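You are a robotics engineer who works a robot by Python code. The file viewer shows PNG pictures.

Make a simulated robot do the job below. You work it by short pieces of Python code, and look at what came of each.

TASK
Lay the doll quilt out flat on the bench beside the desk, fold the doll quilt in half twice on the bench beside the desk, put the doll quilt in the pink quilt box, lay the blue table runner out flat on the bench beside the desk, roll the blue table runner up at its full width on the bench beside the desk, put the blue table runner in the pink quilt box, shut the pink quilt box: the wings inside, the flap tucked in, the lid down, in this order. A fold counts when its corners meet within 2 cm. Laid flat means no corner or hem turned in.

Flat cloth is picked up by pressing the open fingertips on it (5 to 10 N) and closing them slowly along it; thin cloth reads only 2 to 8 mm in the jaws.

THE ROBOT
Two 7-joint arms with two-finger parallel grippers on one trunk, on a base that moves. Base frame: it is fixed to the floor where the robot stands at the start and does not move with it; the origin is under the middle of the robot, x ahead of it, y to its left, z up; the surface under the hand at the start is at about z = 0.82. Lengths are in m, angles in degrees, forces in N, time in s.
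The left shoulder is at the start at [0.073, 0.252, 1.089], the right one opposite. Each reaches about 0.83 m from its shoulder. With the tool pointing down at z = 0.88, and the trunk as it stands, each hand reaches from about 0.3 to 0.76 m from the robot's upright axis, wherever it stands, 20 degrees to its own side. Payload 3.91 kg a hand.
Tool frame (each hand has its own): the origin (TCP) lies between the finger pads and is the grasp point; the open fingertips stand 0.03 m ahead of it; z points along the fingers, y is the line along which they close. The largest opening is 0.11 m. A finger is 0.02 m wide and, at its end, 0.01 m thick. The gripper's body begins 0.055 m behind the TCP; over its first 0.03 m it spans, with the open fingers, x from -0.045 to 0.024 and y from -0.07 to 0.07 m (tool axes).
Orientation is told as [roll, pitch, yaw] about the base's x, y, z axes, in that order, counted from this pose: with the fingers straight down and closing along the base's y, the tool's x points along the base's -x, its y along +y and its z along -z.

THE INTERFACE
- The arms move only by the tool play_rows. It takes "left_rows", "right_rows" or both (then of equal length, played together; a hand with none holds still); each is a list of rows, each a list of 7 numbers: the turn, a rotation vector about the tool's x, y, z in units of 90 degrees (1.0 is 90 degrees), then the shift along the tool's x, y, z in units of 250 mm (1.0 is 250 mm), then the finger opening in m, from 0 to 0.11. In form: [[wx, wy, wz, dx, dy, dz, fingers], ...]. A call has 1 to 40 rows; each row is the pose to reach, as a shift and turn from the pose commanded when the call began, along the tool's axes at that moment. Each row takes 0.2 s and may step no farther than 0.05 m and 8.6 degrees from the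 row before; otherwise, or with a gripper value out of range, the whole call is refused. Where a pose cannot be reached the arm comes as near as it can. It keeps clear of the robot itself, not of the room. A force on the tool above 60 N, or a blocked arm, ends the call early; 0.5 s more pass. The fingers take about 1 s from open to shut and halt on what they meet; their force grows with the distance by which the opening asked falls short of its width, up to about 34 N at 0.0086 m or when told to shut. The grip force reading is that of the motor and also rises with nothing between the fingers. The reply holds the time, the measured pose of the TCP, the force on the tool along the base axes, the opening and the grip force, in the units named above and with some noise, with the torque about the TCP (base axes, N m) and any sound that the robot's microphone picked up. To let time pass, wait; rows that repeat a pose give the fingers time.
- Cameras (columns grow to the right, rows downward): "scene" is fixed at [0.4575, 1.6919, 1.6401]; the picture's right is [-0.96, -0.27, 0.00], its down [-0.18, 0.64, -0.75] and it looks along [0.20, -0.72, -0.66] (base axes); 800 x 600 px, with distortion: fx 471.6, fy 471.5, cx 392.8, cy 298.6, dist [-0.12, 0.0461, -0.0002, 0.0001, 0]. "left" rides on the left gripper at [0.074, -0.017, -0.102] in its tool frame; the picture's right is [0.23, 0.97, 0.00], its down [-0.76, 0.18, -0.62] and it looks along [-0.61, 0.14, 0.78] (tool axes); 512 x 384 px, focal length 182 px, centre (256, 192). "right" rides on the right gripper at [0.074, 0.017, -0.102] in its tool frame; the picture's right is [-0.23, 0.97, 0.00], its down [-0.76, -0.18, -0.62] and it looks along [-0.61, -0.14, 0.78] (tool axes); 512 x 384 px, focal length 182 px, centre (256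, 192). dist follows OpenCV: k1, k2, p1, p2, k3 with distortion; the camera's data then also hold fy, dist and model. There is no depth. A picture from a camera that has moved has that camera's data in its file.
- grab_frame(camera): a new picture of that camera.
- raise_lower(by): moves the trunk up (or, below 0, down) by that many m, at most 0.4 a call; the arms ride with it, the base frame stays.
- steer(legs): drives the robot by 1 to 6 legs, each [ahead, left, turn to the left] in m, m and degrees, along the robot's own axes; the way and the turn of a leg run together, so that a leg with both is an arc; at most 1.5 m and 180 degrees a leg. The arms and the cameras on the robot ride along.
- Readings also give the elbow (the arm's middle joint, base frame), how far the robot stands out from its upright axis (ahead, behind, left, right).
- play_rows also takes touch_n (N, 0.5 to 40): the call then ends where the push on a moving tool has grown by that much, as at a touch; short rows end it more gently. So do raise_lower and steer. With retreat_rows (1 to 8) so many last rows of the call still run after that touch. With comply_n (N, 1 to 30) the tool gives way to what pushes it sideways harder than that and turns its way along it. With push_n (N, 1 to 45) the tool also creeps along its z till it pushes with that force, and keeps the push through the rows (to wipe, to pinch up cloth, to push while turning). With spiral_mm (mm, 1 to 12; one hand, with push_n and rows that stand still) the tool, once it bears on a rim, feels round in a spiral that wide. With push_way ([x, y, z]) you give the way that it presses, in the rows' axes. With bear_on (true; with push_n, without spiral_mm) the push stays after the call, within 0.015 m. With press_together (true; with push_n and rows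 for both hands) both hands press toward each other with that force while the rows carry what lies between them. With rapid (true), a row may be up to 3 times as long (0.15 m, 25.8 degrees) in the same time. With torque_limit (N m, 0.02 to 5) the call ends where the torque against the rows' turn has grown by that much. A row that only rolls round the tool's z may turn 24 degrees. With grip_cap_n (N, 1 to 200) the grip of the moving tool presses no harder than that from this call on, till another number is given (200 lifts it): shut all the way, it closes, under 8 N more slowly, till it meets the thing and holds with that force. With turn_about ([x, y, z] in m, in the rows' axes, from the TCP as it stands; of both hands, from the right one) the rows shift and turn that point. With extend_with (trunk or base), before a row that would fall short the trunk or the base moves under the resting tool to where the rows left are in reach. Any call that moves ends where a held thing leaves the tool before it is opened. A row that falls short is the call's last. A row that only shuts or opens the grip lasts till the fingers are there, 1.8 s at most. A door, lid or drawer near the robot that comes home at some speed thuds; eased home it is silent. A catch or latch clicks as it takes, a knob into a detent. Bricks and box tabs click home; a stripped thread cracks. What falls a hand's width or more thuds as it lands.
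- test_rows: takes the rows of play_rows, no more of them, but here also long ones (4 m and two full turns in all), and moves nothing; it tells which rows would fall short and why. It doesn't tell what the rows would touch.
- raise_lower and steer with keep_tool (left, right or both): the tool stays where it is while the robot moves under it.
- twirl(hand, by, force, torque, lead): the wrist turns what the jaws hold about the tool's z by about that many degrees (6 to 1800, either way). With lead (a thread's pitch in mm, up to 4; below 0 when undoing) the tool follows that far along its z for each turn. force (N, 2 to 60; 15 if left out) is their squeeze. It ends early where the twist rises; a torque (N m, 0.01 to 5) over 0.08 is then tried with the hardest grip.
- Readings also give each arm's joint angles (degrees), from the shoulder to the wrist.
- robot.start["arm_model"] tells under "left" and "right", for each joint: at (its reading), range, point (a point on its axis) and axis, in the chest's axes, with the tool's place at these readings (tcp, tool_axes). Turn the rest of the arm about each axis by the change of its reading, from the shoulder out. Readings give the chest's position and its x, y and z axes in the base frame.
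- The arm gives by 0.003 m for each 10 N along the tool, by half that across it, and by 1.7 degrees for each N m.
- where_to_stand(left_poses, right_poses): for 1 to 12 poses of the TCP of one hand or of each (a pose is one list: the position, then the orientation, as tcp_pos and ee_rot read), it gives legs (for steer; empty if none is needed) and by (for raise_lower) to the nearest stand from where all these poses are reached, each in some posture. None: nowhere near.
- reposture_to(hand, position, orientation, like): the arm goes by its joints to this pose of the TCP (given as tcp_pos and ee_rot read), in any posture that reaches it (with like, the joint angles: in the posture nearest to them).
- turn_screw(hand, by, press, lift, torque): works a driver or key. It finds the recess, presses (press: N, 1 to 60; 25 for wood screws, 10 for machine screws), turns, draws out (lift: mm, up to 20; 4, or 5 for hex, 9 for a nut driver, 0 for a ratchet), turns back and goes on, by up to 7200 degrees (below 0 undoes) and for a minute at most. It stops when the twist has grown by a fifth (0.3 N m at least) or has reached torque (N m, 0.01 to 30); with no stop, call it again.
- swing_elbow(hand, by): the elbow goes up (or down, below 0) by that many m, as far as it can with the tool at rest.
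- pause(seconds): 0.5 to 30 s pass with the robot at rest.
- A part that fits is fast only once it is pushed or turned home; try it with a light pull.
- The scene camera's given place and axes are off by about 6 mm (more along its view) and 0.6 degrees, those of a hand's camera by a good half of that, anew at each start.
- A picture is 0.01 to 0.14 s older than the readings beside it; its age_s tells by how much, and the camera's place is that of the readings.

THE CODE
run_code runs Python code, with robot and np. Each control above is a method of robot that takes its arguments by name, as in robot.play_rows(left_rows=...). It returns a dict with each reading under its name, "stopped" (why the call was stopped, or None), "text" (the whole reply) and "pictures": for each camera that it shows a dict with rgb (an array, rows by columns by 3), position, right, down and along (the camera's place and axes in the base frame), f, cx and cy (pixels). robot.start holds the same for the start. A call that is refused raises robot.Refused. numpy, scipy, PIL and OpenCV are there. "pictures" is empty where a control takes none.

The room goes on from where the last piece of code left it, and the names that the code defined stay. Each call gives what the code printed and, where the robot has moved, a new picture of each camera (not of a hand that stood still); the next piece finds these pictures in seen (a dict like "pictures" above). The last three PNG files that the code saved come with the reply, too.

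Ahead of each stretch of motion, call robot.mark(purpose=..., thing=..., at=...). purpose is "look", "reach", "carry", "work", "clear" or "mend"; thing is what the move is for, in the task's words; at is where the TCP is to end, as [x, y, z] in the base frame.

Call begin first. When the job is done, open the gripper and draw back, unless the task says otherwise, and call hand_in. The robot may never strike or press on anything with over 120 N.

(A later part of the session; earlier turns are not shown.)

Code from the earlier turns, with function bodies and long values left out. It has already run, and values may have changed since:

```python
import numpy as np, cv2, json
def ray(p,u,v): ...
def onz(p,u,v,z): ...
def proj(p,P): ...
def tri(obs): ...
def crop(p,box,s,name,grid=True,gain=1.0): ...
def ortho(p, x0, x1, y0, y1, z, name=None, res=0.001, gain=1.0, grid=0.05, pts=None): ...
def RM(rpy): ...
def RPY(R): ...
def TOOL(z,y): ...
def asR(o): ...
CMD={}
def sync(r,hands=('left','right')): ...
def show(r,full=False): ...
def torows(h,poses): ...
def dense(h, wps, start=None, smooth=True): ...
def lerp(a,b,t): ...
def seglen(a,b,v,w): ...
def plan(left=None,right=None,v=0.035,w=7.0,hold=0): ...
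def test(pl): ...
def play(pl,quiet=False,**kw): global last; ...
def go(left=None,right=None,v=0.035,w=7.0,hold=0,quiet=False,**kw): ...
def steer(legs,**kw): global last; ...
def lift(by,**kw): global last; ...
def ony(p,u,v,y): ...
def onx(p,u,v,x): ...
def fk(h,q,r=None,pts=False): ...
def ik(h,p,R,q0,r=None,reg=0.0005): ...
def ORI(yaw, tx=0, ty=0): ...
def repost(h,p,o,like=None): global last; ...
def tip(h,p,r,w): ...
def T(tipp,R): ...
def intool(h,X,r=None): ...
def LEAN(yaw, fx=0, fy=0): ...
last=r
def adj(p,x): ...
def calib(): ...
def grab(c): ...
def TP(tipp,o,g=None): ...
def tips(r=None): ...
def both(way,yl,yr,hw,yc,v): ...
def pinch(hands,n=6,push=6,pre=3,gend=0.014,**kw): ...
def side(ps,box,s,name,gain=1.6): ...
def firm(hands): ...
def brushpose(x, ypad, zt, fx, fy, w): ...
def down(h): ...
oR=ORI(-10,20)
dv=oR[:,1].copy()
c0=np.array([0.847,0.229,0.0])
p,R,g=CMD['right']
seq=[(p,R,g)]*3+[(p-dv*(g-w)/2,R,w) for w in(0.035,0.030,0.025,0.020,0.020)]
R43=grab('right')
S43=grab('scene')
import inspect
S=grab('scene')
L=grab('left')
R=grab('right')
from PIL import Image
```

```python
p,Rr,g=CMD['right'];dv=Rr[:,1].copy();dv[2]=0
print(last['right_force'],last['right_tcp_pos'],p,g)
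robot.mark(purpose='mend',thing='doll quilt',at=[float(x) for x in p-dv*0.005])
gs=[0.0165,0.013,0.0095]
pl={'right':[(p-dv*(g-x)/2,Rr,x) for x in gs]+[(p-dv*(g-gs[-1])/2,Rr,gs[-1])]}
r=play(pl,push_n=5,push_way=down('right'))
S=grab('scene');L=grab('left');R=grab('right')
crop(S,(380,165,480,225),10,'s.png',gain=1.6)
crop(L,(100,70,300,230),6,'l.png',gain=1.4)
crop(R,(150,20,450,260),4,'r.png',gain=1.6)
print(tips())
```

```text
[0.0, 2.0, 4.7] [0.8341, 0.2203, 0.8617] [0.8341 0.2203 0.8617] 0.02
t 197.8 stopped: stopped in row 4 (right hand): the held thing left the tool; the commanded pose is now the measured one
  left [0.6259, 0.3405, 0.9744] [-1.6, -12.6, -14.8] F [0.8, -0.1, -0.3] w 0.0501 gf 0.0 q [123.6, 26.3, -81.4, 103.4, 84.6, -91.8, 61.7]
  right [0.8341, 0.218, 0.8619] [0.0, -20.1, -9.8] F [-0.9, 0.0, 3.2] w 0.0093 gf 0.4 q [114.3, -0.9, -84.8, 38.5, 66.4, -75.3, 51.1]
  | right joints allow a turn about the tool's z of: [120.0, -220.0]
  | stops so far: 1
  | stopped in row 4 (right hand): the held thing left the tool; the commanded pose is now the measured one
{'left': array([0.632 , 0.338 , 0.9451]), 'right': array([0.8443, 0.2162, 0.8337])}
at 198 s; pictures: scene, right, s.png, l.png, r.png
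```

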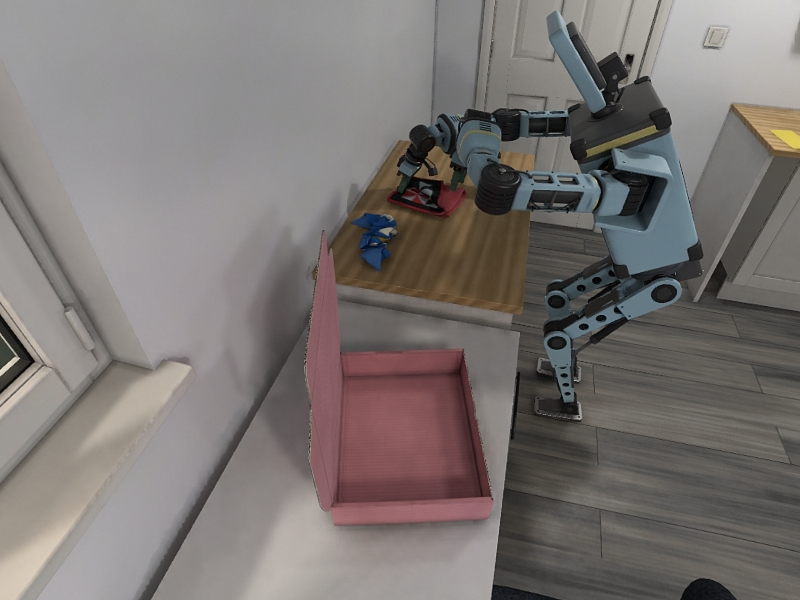

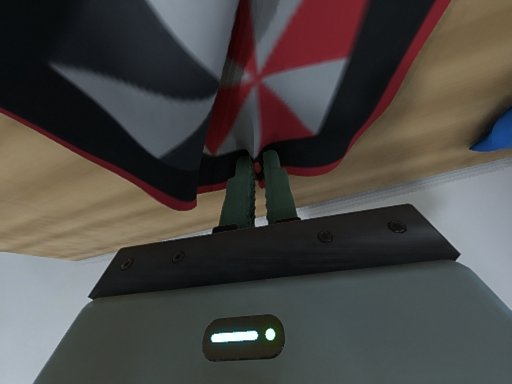

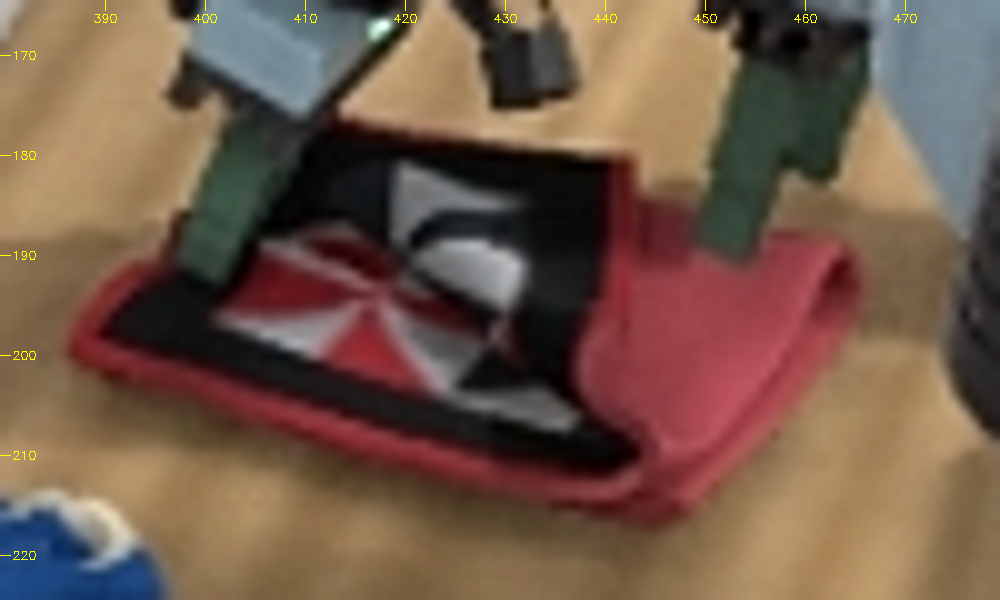

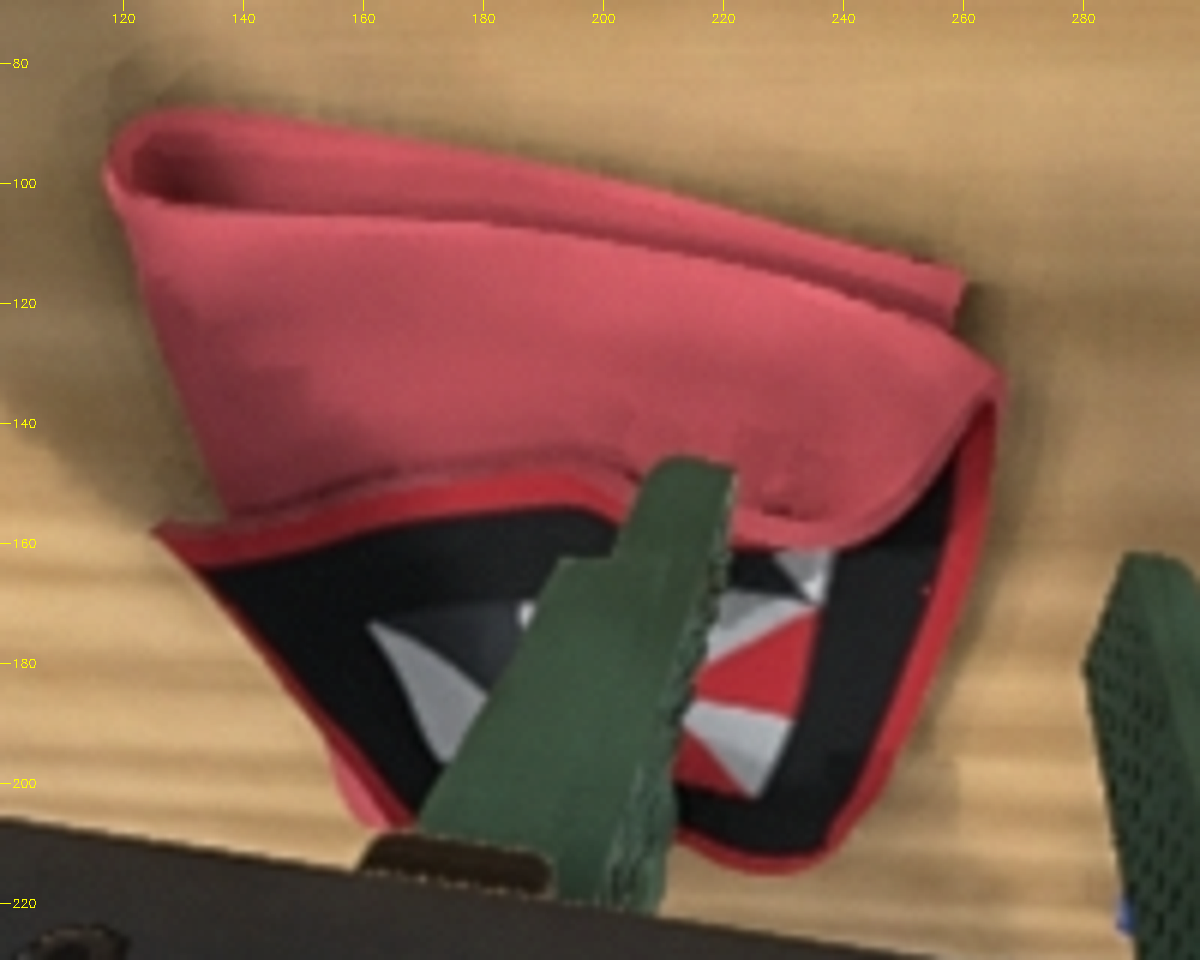

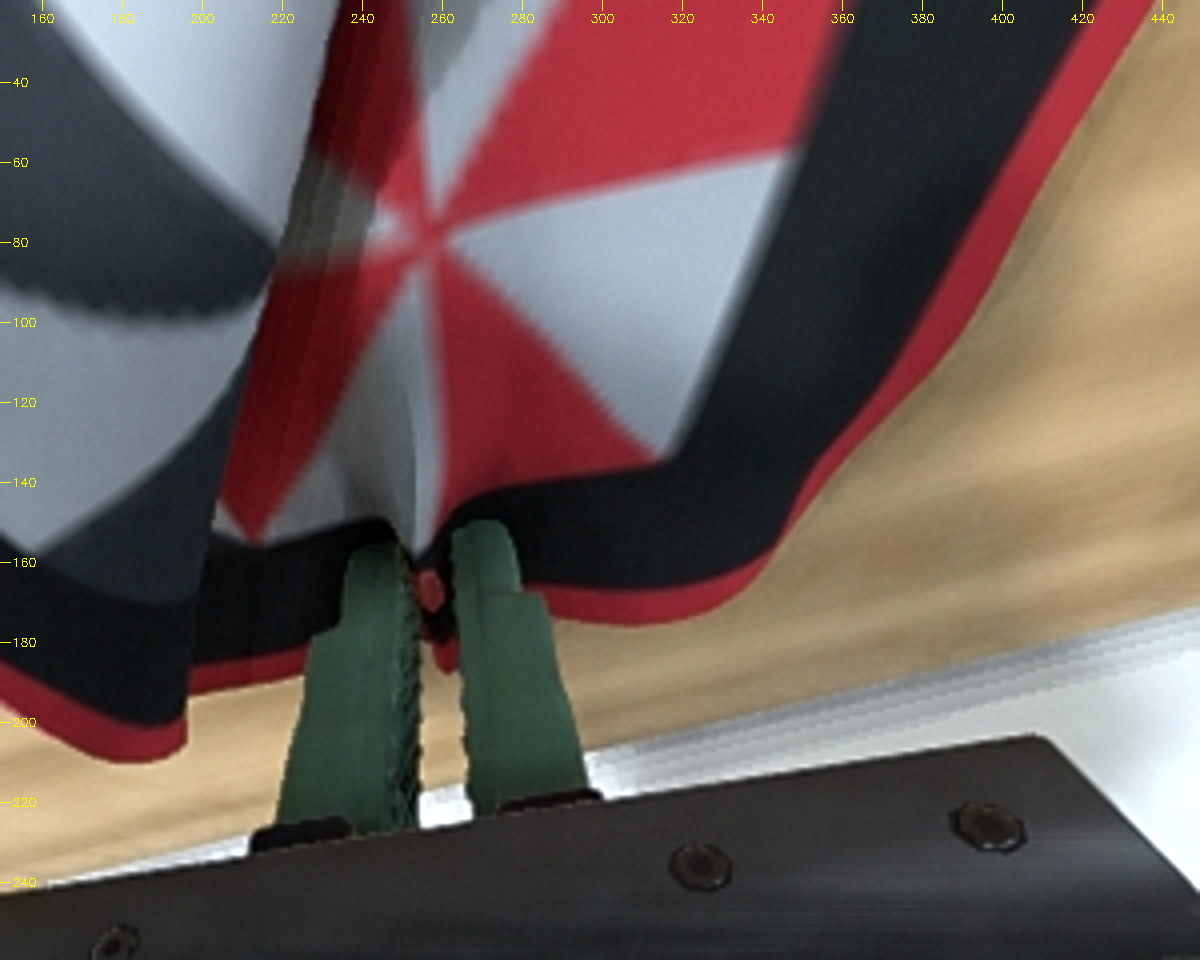

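```python
o=ORI(-45,52)
w=TP([0.845,0.365,0.888],o,0.05)
cam=w[0]+o@np.array([0.074,-0.017,-0.102]);print(cam,o[:,2])
pl=plan(left=[w],v=0.035,w=7.5)
print(len(pl['left']));test(pl)
for p_,R_,g_ in pl['left']:
    print(np.round(p_+0.03*R_[:,2],3),np.round(p_+R_@np.array([0.074,-0.017,-0.102]),3))
```

```text
[0.7272 0.4587 0.911 ] [ 0.5572 -0.5572 -0.6157]
7
N 7 every row is in reach
[0.661 0.344 0.94 ] [0.552 0.37  1.043]
[0.693 0.347 0.931] [0.577 0.386 1.022]
[0.724 0.351 0.922] [0.604 0.401 1.001]
[0.755 0.354 0.913] [0.632 0.417 0.979]
[0.785 0.358 0.905] [0.662 0.431 0.956]
[0.815 0.361 0.896] [0.694 0.445 0.934]
[0.845 0.365 0.888] [0.727 0.459 0.911]
at 198 s; pictures: scene
```

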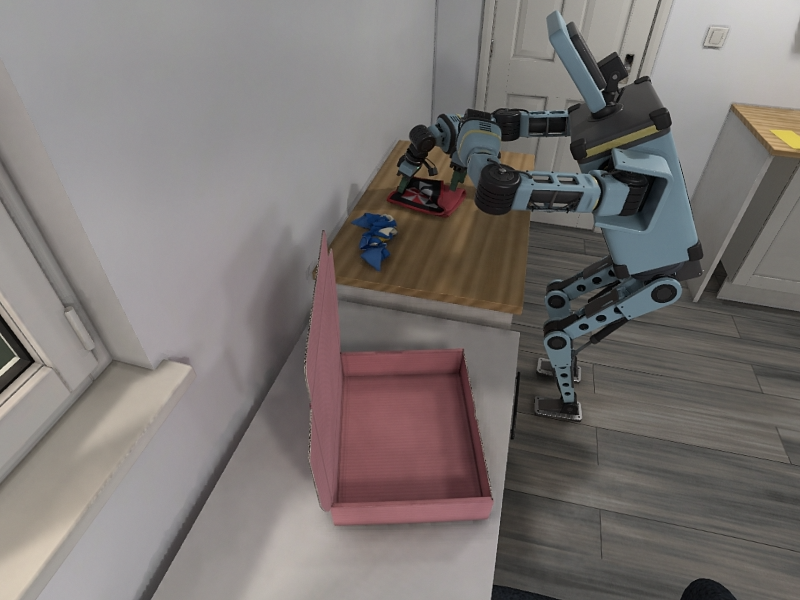

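```python
robot.mark(purpose='look',thing='doll quilt',at=[float(x) for x in w[0]])
r=play(pl)
L=grab('left');S=grab('scene')
print(proj(L,np.array([[0.876,0.293,0.825]])))
crop(L,(130,0,400,220),4,'l.png',gain=1.5)
```

```text
t 199.8 stopped: None
  left [0.8285, 0.3815, 0.9011] [-0.2, -51.6, -44.9] F [-0.9, -0.8, 0.2] w 0.0501 gf 0.0 q [105.3, 30.3, -76.5, 73.7, 80.2, -40.1, -5.3]
  right [0.8341, 0.218, 0.8619] [0.0, -20.1, -9.8] F [0.2, -1.1, 3.2] w 0.0093 gf 0.5 q [114.1, -1.0, -84.9, 38.1, 66.4, -75.1, 50.9]
  | left joints allow a turn about the tool's z of: [160.0, -180.0]
  | stops so far: 1
[[232.8116 121.5085]]
at 200 s; pictures: scene, left, l.png
```

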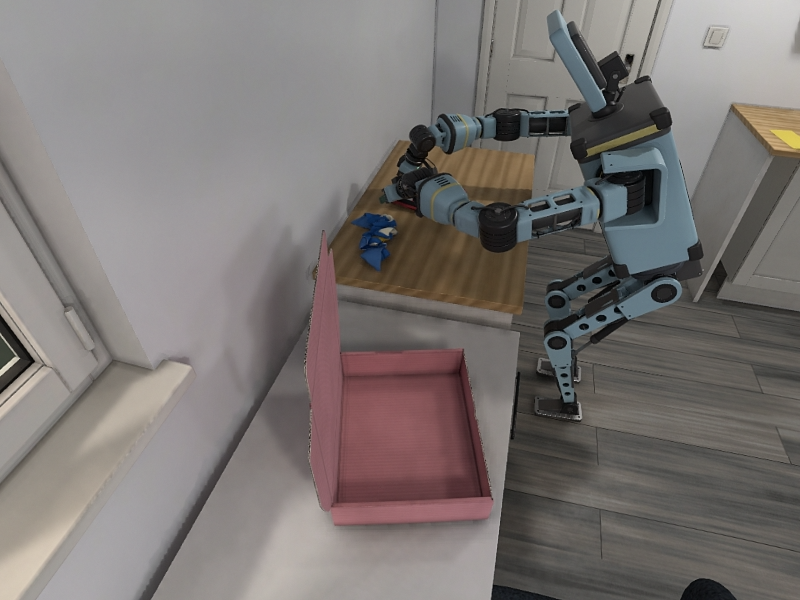

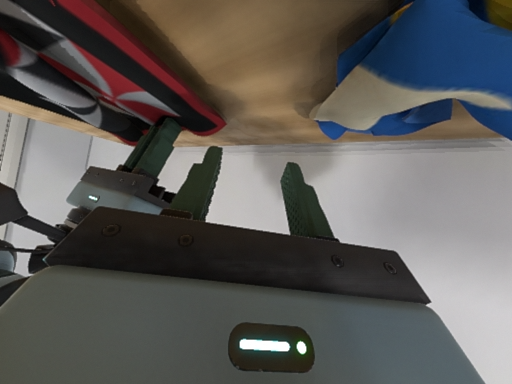

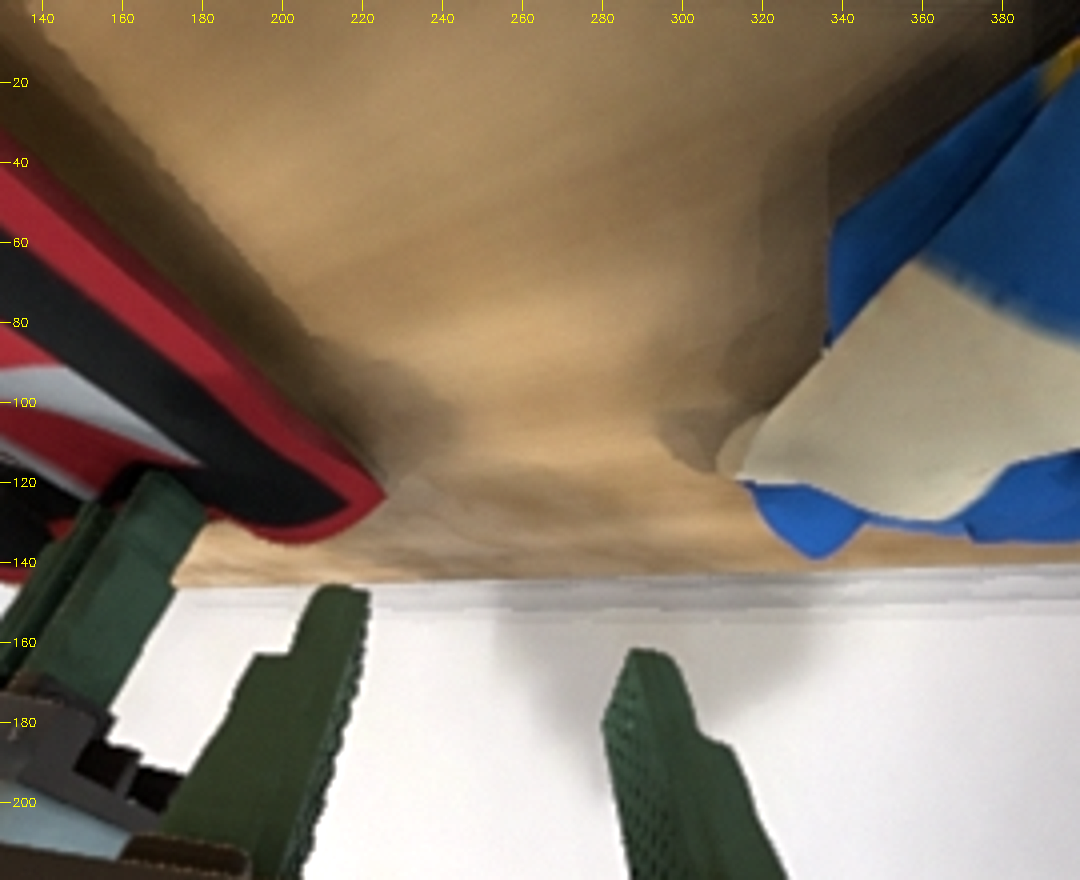

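```python
def avg(c,n=6):
    ps=[grab(c) for _ in range(n)]
    p=dict(ps[0]);p['rgb']=np.mean([q['rgb'] for q in ps],0).round().astype(np.uint8);return p
L=avg('left')
im=Image.fromarray(L['rgb']).crop((0,0,260,160)).resize((1300,800),Image.LANCZOS).rotate(180)
a=(np.array(im)/255.)**0.6*1.25
Image.fromarray((np.clip(a,0,1)*255).astype(np.uint8)).save('l.png')
ortho(L,0.65,0.95,0.15,0.45,0.826,'o.png',res=0.0003,gain=1.8)
R=grab('right')
print(onz(L,225.5,123,0.824),onz(L,225.5,123,0.83))
```

```text
[0.8792 0.2767 0.824 ] [0.868 0.29  0.83 ]
at 200 s; pictures: l.png, o.png
```

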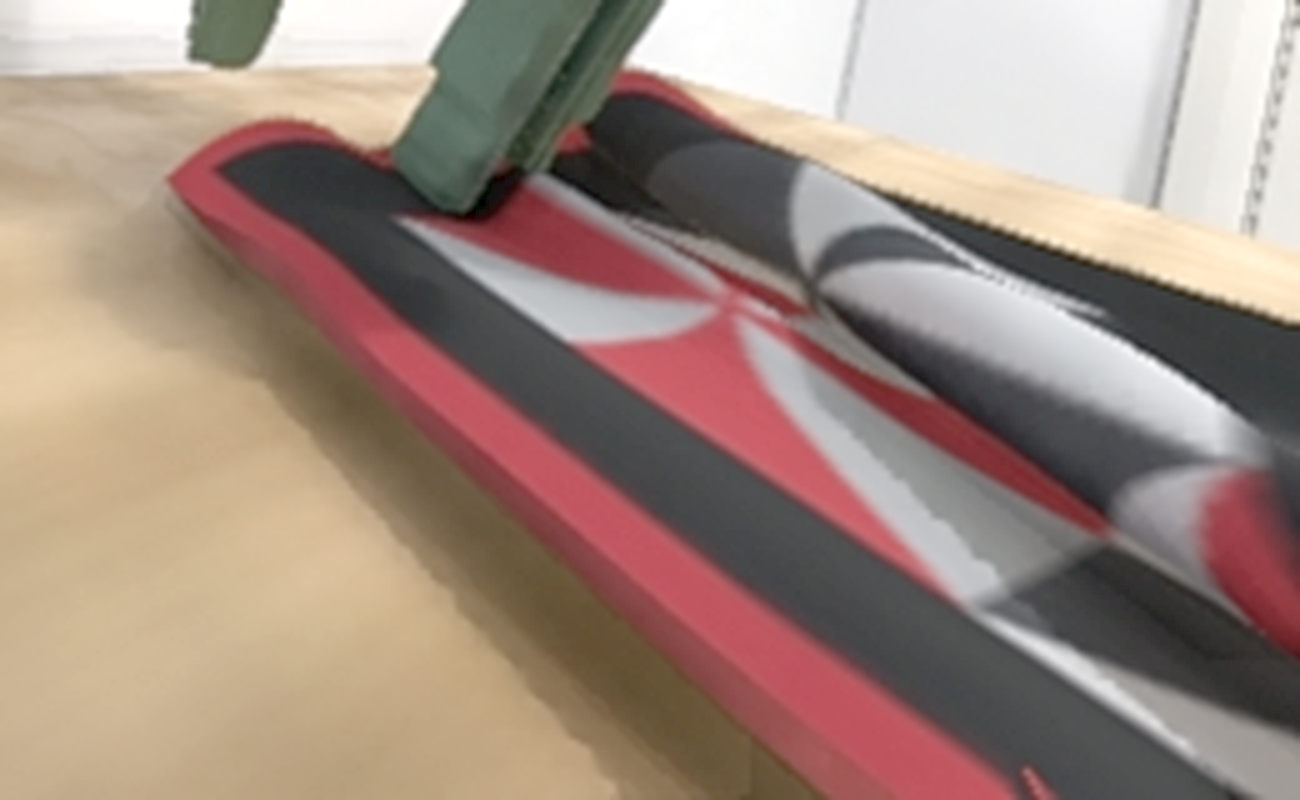

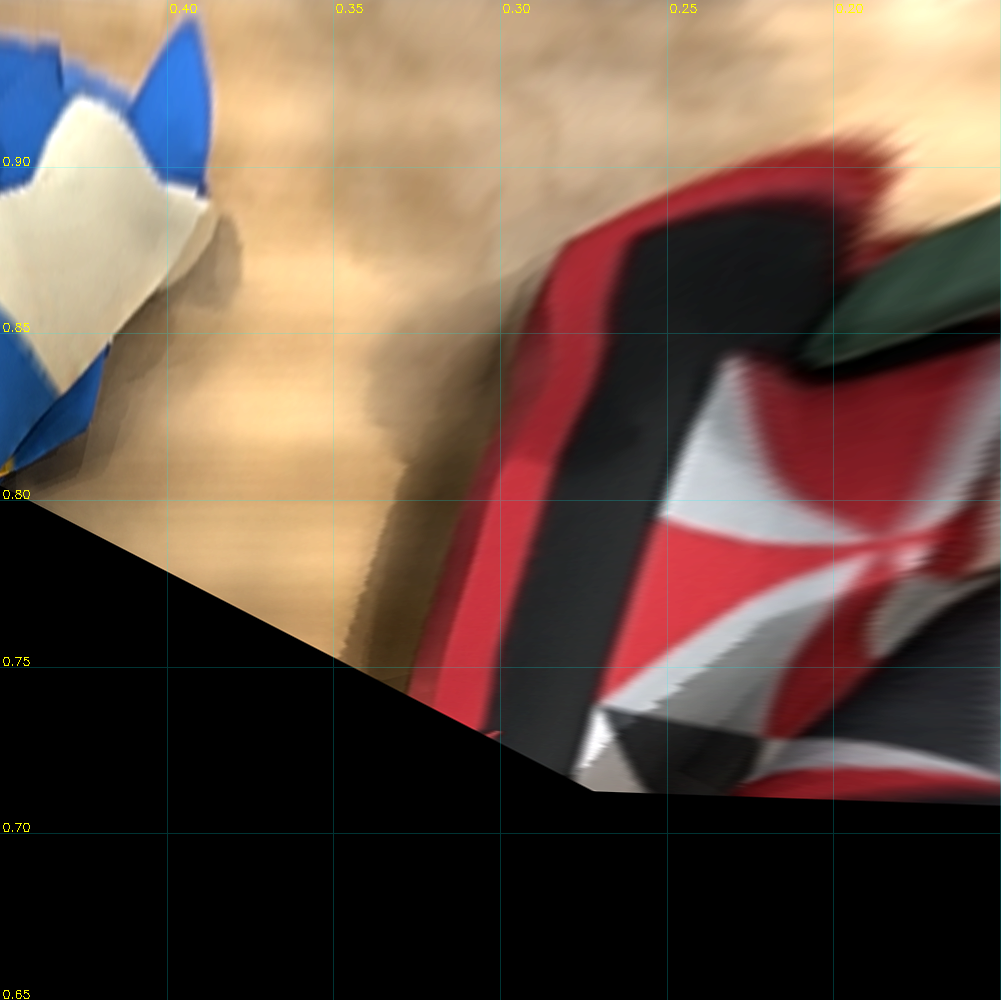

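```python
p,Rr,g=CMD['right'];print(p,g)
g=0.0095
robot.mark(purpose='mend',thing='doll quilt',at=[float(x) for x in p-dv*0.016])
gs=[0.0145,0.0195,0.0245,0.0295,0.0345,0.04]
pl={'right':[(p-dv*(x-g)/2*1.08,Rr,x) for x in gs]}
r=play(pl,push_n=4.5,push_way=down('right'))
def lview(name='l.png',box=(0,0,260,160),s=5,rot=180,c='left',gam=0.6):
    L=avg(c,4)
    im=Image.fromarray(L['rgb']).crop(box).resize(((box[2]-box[0])*s,(box[3]-box[1])*s),Image.LANCZOS).rotate(rot)
    a=(np.array(im)/255.)**gam*1.25
    Image.fromarray((np.clip(a,0,1)*255).astype(np.uint8)).save(name);return L
L=lview();R=grab('right')
crop(R,(100,20,450,260),3,'r.png',gain=1.6)
print(tips())
```

```text
[0.8341 0.218  0.8619] 0.0095
t 201.3 stopped: None
  left [0.8281, 0.3813, 0.9011] [-0.3, -51.6, -44.8] F [0.4, 0.3, -0.4] w 0.0501 gf 0.0 q [105.3, 30.4, -76.6, 73.9, 80.0, -40.1, -5.0]
  right [0.8308, 0.2027, 0.8606] [0.1, -19.8, -9.4] F [0.4, 1.2, 2.8] w 0.0402 gf 0.0 q [113.7, 2.5, -84.5, 42.6, 66.3, -75.7, 51.5]
  | right joints allow a turn about the tool's z of: [120.0, -220.0]
  | stops so far: 1
{'left': array([0.8447, 0.3646, 0.8825]), 'right': array([0.8408, 0.2011, 0.8324])}
at 201 s; pictures: scene, right, l.png, r.png
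```

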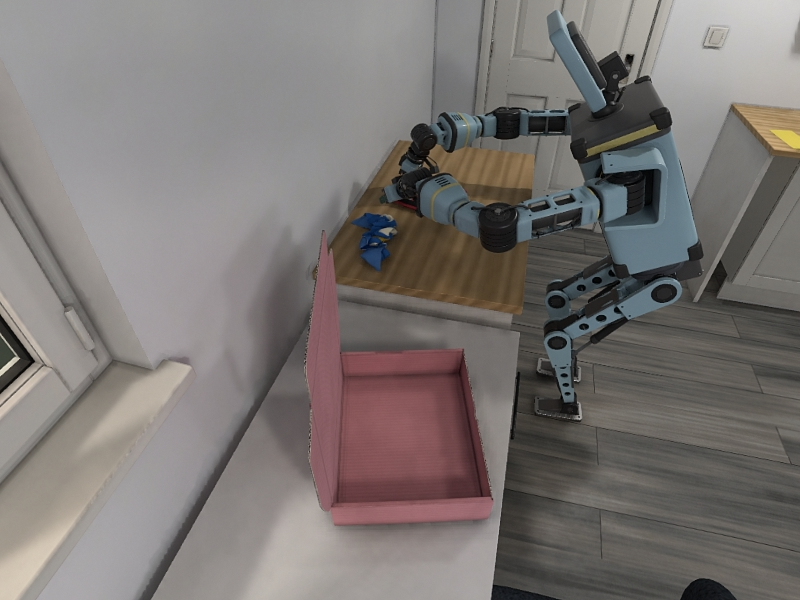

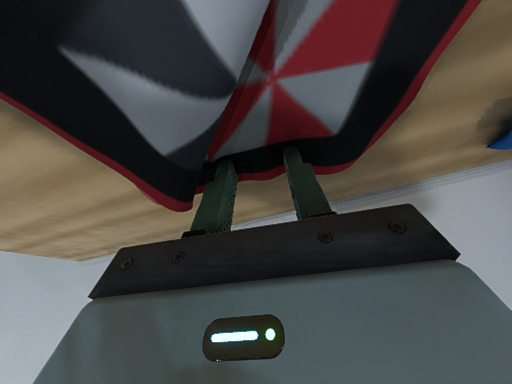

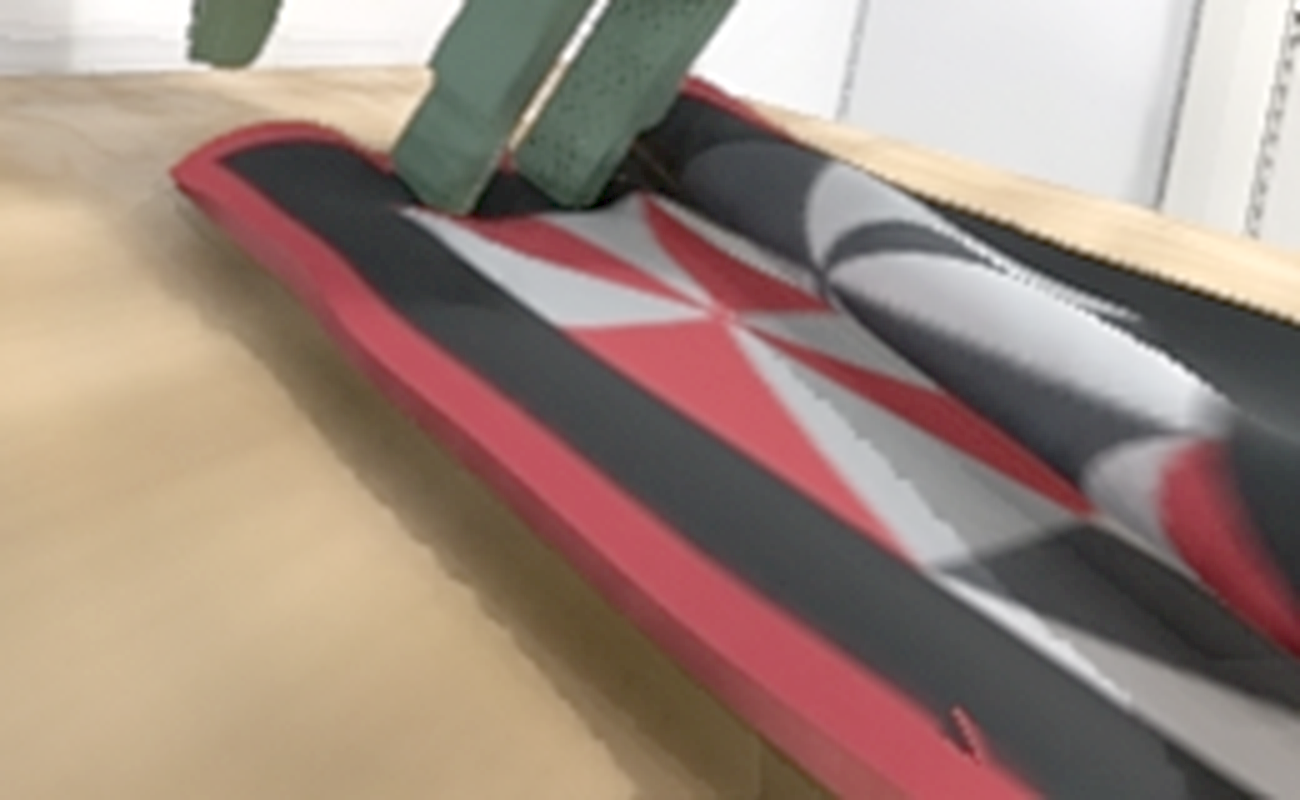

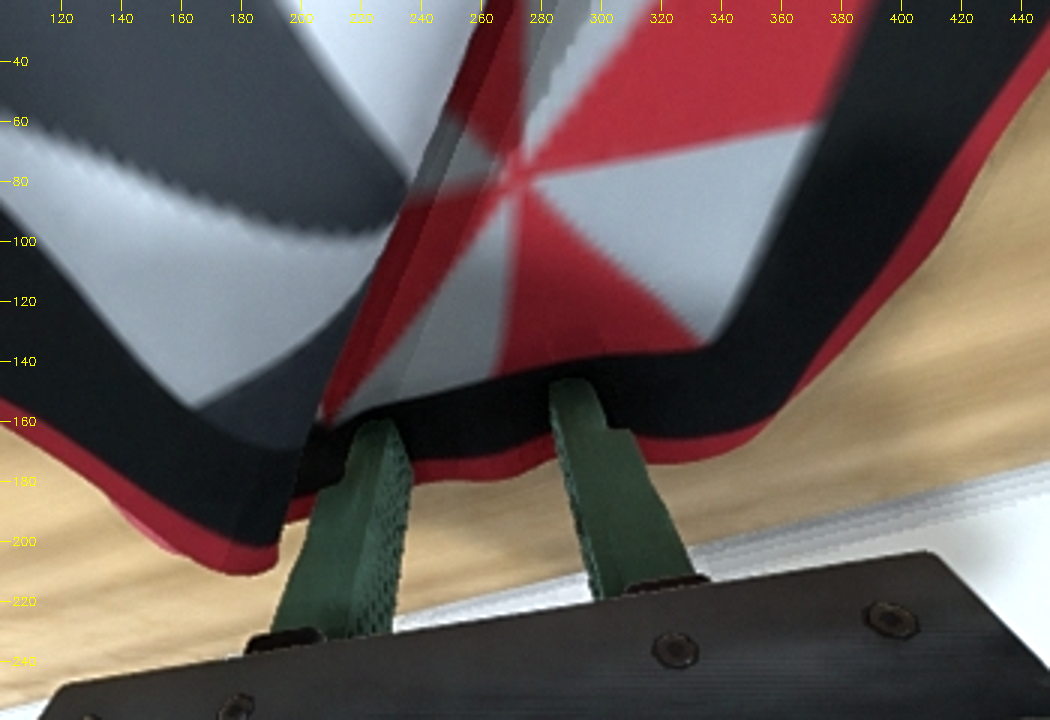

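```python
t=tips()
wr=[TP(t['right']+[-0.003,0,0.03],ORI(-12,20),0.04),TP([0.72,0.07,0.93],ORI(-35,5,25),0.04)]
wl=[TP(t['left']+[0,0,0.005],ORI(-45,52),0.05),TP(t['left']+[-0.02,0.01,0.025],ORI(-45,48),0.05)]
pl=plan(left=wl,right=wr,v=[0.015,0.035]);test(pl)
robot.mark(purpose='reach',thing='doll quilt',at=[float(x) for x in wr[-1][0]])
r=play(pl)
L=lview(box=(0,0,300,180),s=4);Ra=avg('right',3);Sa=avg('scene',4)
crop(Ra,(100,0,512,260),3,'r.png',gain=1.5)
print(tips())
```

```text
N 9 every row is in reach
t 204.3 stopped: None
  left [0.8095, 0.3906, 0.9196] [-0.3, -47.4, -44.6] F [0.8, 0.4, -0.2] w 0.0501 gf 0.1 q [108.7, 33.1, -76.9, 79.4, 79.3, -47.0, -0.2]
  right [0.7104, 0.0601, 0.9558] [25.0, -5.2, -35.3] F [0.9, -0.4, 0.4] w 0.0408 gf 0.1 q [109.5, 46.0, -67.1, 96.6, 81.8, -80.0, 82.2]
  | left joints allow a turn about the tool's z of: [170.0, -180.0]
  | right joints allow a turn about the tool's z of: [90.0, -250.0]
  | stops so far: 1
{'left': array([0.8251, 0.375 , 0.8993]), 'right': array([0.7197, 0.069 , 0.9287])}
at 204 s; pictures: scene, right, left, l.png, r.png
```

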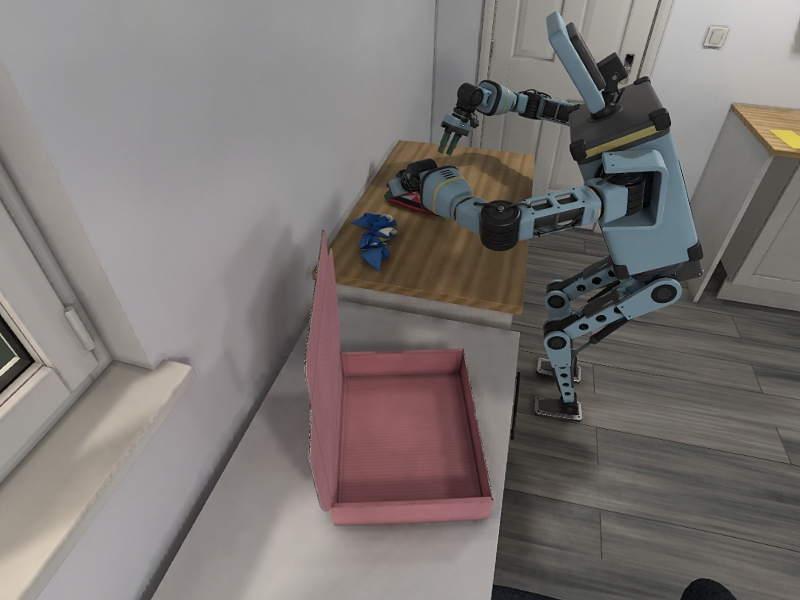

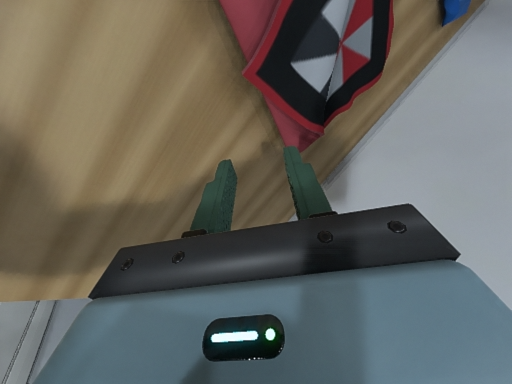

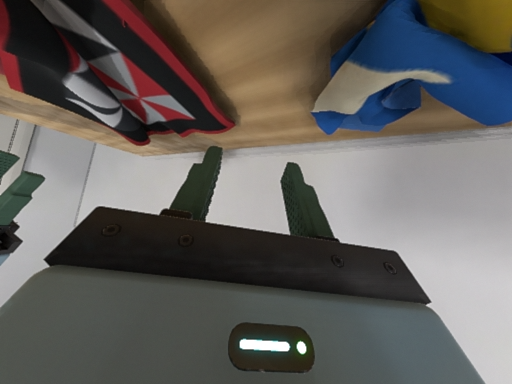

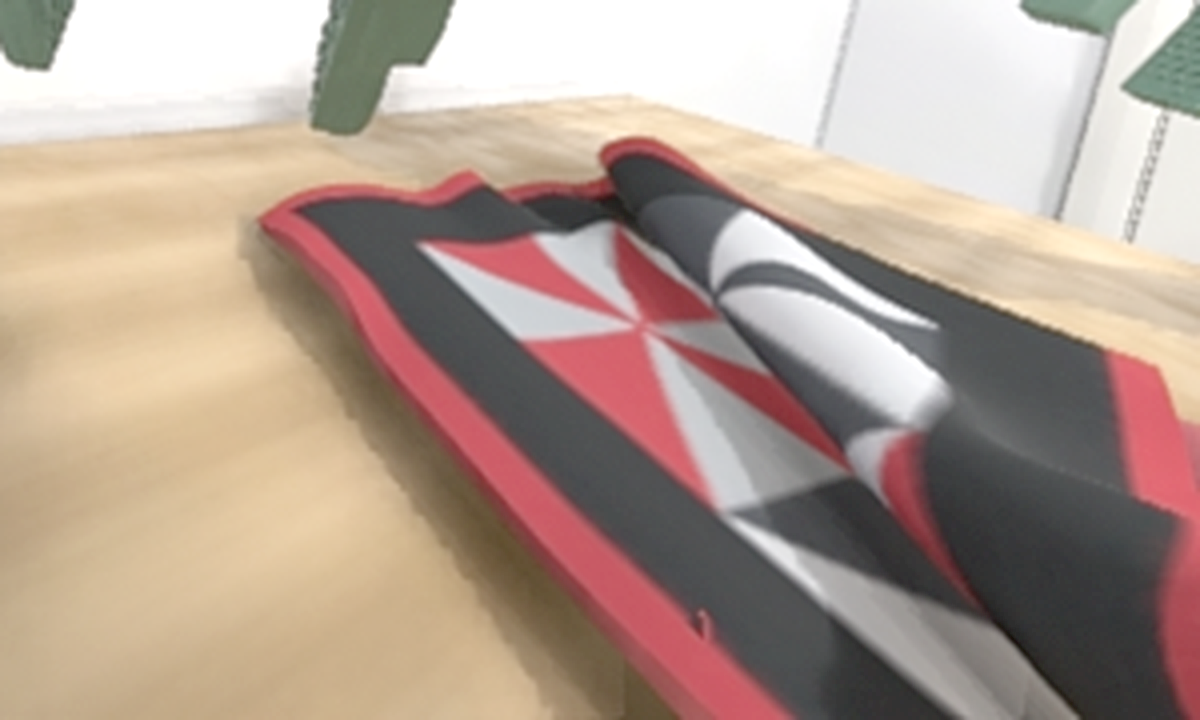

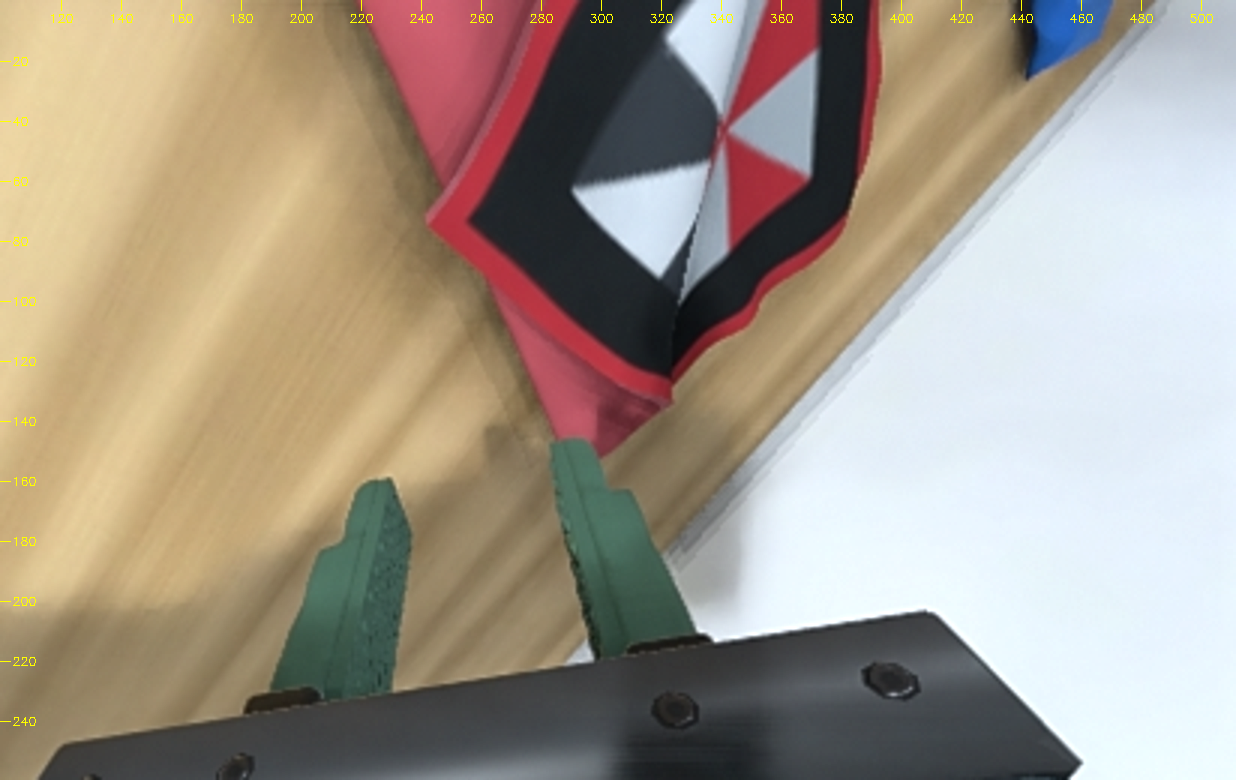

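```python
La=L
K,e=tri([(La,10,87.5),(Ra,242.5,73)]);print('K',K,e)
Ci,e=tri([(La,234.5,124.5),(Ra,382,75)]);print('inner',Ci,e)
print('blk corner',tri([(La,194.5,119),(Ra,369.5,59)]))
print('pin centre',tri([(La,139.5,97.5),(Ra,340.5,43)]))
print('roll top',tri([(La,149,140),(Ra,323,130)]))
for uv in[(222,0),(245,55),(265,98),(284,145),(302,151)]:
    print(uv,onz(Ra,*uv,0.828),onz(Ra,*uv,0.832))
ortho(Ra,0.62,0.92,0.05,0.35,0.845,'o.png',res=0.0003,gain=1.5,grid=0.025)
crop(Sa,(380,165,480,225),10,'s.png',gain=1.6)
```

```text
K [0.6952 0.1264 0.8545] [0.0027, 0.0027]
inner [0.8826 0.2802 0.8288] [0.0041, 0.0041]
blk corner (array([0.8314, 0.2605, 0.8408]), [0.0014, 0.0014])
pin centre (array([0.7782, 0.2339, 0.8391]), [0.0016, 0.0016])
roll top (array([0.8277, 0.1517, 0.861 ]), [0.0018, 0.0018])
(222, 0) [0.6583 0.1606 0.828 ] [0.6577 0.1592 0.832 ]
(245, 55) [0.6996 0.1458 0.828 ] [0.6983 0.1447 0.832 ]
(265, 98) [0.7472 0.1313 0.828 ] [0.745  0.1305 0.832 ]
(284, 145) [0.8196 0.105  0.828 ] [0.8161 0.1046 0.832 ]
(302, 151) [0.8591 0.1173 0.828 ] [0.8549 0.1168 0.832 ]
at 204 s; pictures: o.png, s.png
```

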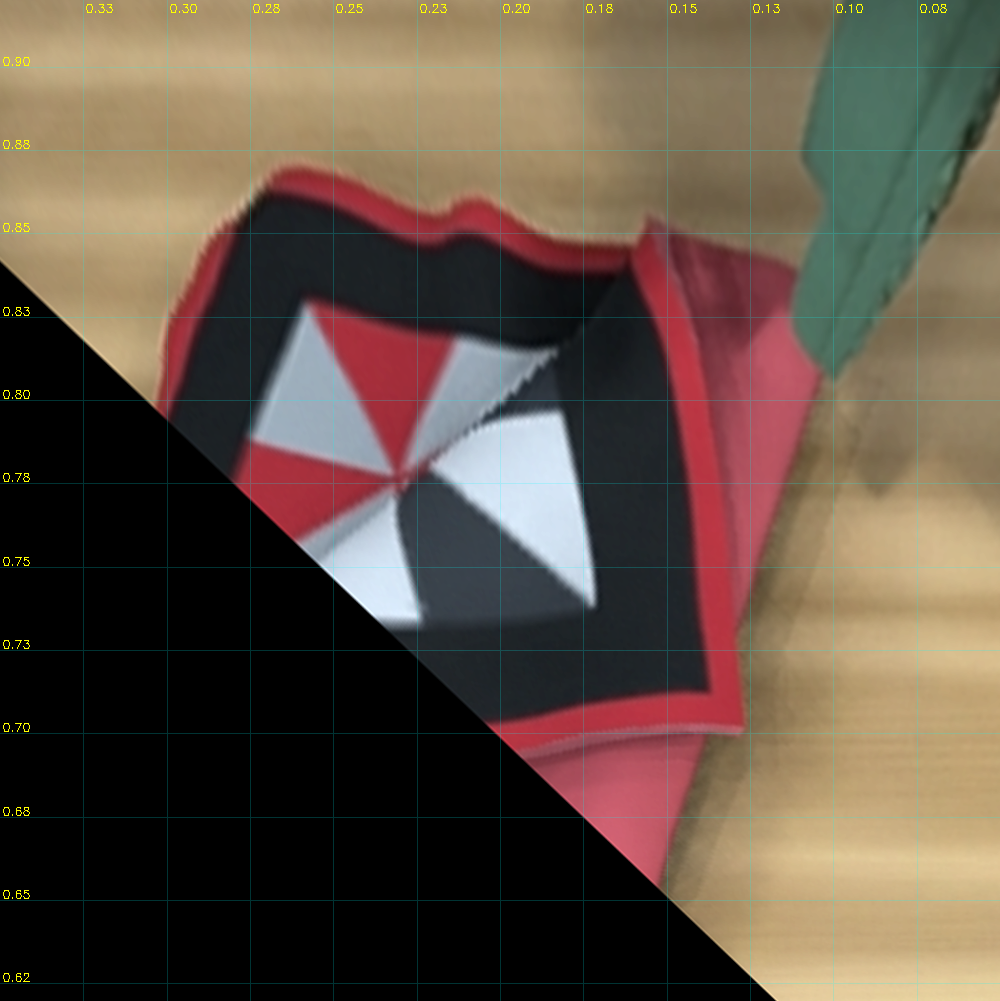

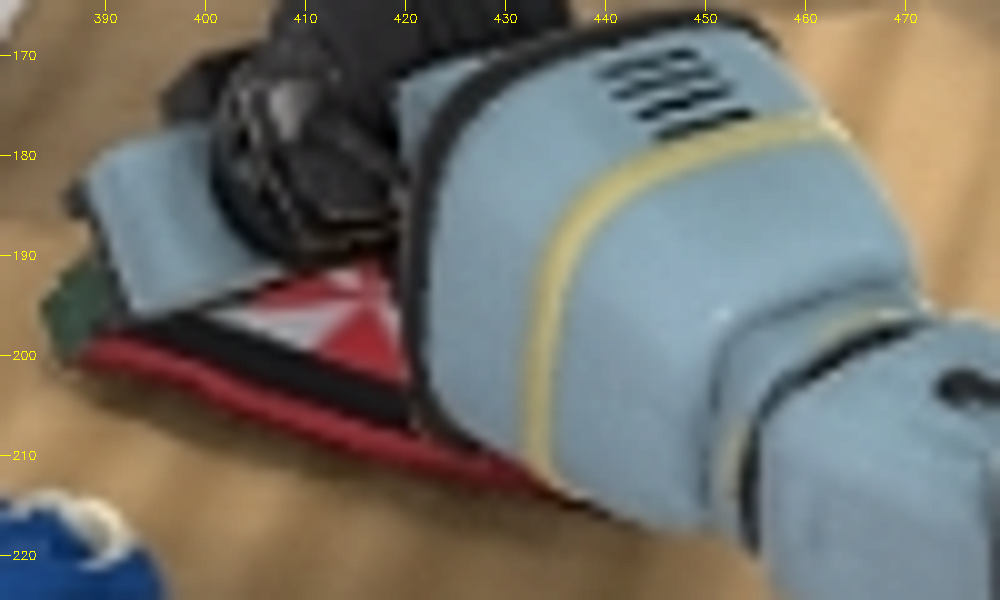

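```python
for uv in[(326,133),(380,131),(440,124),(500,120)]:
    print(uv,onx(La,*uv,0.85),onx(La,*uv,0.92))
def flipway(dy=0):
    hd=np.array([np.cos(np.radians(50)),np.sin(np.radians(50)),0])
    G=np.array([K[0],K[1],0.853])+0.029*hd
    d=np.array([0,dy,0])
    return G,hd,[TP(G+d+[0.012,0.016,0.04],ORI(-40,0,46),0),TP(G+d+[0.045,0.05,0.075],ORI(-40,8,32),0),TP(G+d+[0.095,0.09,0.065],ORI(-40,18,14),0),TP(np.array([0.858,0.272,0.862])+d,ORI(-40,26,-6),0)]
G,hd,fw=flipway(-0.19)
g0=TP(G+[0,-0.19,0],ORI(-40,0,52),0.045)
test(plan(right=[g0]+fw))
print(G,last['text'])
```

```text
(326, 133) [0.85   0.4193 0.8669] [0.92   0.3964 0.8331]
(380, 131) [0.85   0.4557 0.8694] [0.92   0.4507 0.8369]
(440, 124) [0.85   0.4849 0.8685] [0.92   0.4945 0.8355]
(500, 120) [0.85   0.5071 0.8695] [0.92   0.5276 0.8369]
N 17 every row is in reach
[0.7139 0.1486 0.853 ] time_s: 204.3
left_tcp_pos: [0.8095, 0.3906, 0.9196]
left_ee_rot: [-0.3, -47.4, -44.6]
left_force: [0.8, 0.4, -0.2]
left_moment: [0.02, -0.03, 0.0]
left_gripper_width: 0.0501
left_finger_force: 0.1
left_joint angles: [108.7, 33.1, -76.9, 79.4, 79.3, -47.0, -0.2]
left_elbow: [0.4721, 0.6839, 1.0305]
right_tcp_pos: [0.7104, 0.0601, 0.9558]
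right_ee_rot: [25.0, -5.2, -35.3]
right_force: [0.9, -0.4, 0.4]
right_moment: [-0.03, -0.02, -0.02]
right_gripper_width: 0.0408
right_finger_force: 0.1
right_joint angles: [109.5, 46.0, -67.1, 96.6, 81.8, -80.0, 82.2]
right_elbow: [0.4321, -0.1951, 1.0514]
left joints allow a turn about the tool's z of: [170.0, -180.0]
right joints allow a turn about the tool's z of: [90.0, -250.0]
trunk travel left (down, up): [-0.352, 0.163]
robot x, y, heading: [0.1058, 0.2755, 0.0]
stands out: [0.745, 0.306, 0.484, 0.549]
chest position: [0.166, 0.2749, 1.0962]
chest axes: [[0.8596, 0.0003, -0.5109], [-0.0003, 1.0, 0.0], [0.5109, 0.0001, 0.8596]]
stops so far: 1
at 204 s; pictures: scene
```

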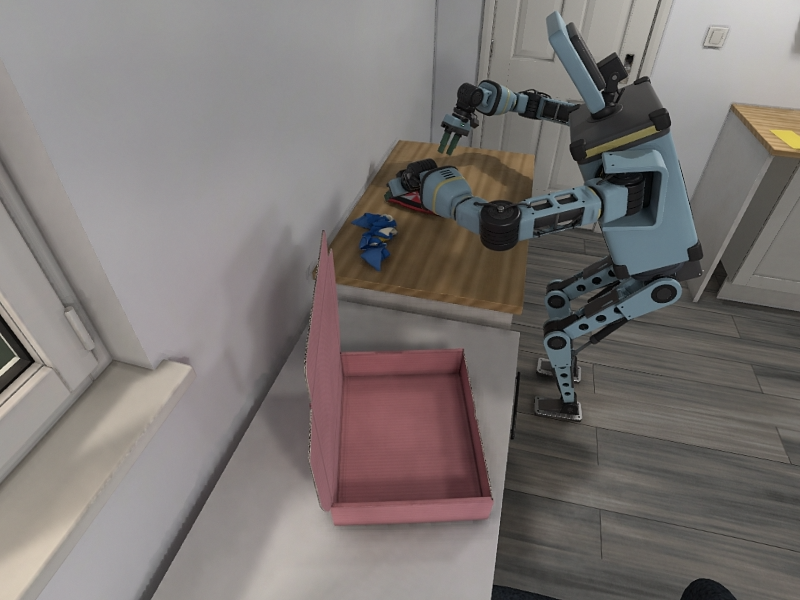

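```python
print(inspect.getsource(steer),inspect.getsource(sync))
robot.mark(purpose='reach',thing='doll quilt',at=[float(x) for x in T(G,ORI(-40,0,52))])
r=robot.steer(legs=[[0,0.19,0]],keep_tool='right');last=r;sync(r,['left','right']);CMD['right']=(CMD['right'][0],CMD['right'][1],0.04);CMD['left']=(CMD['left'][0],CMD['left'][1],0.05)
show(r);print([l for l in r['text'].split('\n') if l.startswith('robot x')])
if not r['stopped']:
    pre=TP(G-0.06*hd+[0,0,0.018],ORI(-40,0,52),0.045)
    r=go(right=[pre],v=0.03)
    Rb=avg('right',3)
    crop(Rb,(130,20,430,240),4,'r.png',gain=1.5)
    print(tips(),proj(Rb,K[None]))
```

```text
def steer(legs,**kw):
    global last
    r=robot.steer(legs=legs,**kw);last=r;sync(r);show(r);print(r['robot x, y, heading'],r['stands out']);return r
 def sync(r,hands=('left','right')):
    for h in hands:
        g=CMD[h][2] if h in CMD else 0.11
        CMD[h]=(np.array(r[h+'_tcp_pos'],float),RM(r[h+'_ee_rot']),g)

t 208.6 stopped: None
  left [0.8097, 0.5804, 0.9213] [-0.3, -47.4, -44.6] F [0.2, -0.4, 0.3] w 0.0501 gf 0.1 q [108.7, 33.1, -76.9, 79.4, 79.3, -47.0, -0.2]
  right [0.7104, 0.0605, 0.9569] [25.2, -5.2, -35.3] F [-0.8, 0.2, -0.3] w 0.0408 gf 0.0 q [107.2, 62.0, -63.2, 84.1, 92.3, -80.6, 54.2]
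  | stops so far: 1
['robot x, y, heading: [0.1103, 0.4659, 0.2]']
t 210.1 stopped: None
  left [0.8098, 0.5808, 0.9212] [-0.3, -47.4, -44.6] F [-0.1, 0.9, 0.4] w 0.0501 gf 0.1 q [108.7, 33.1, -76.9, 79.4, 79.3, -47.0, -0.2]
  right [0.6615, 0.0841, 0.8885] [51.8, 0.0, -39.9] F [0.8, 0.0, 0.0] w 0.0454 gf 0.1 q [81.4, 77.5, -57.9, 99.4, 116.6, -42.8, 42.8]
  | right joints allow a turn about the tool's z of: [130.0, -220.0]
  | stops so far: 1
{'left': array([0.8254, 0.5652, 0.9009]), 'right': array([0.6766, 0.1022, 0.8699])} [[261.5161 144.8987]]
at 210 s; pictures: scene, right, left, r.png
```

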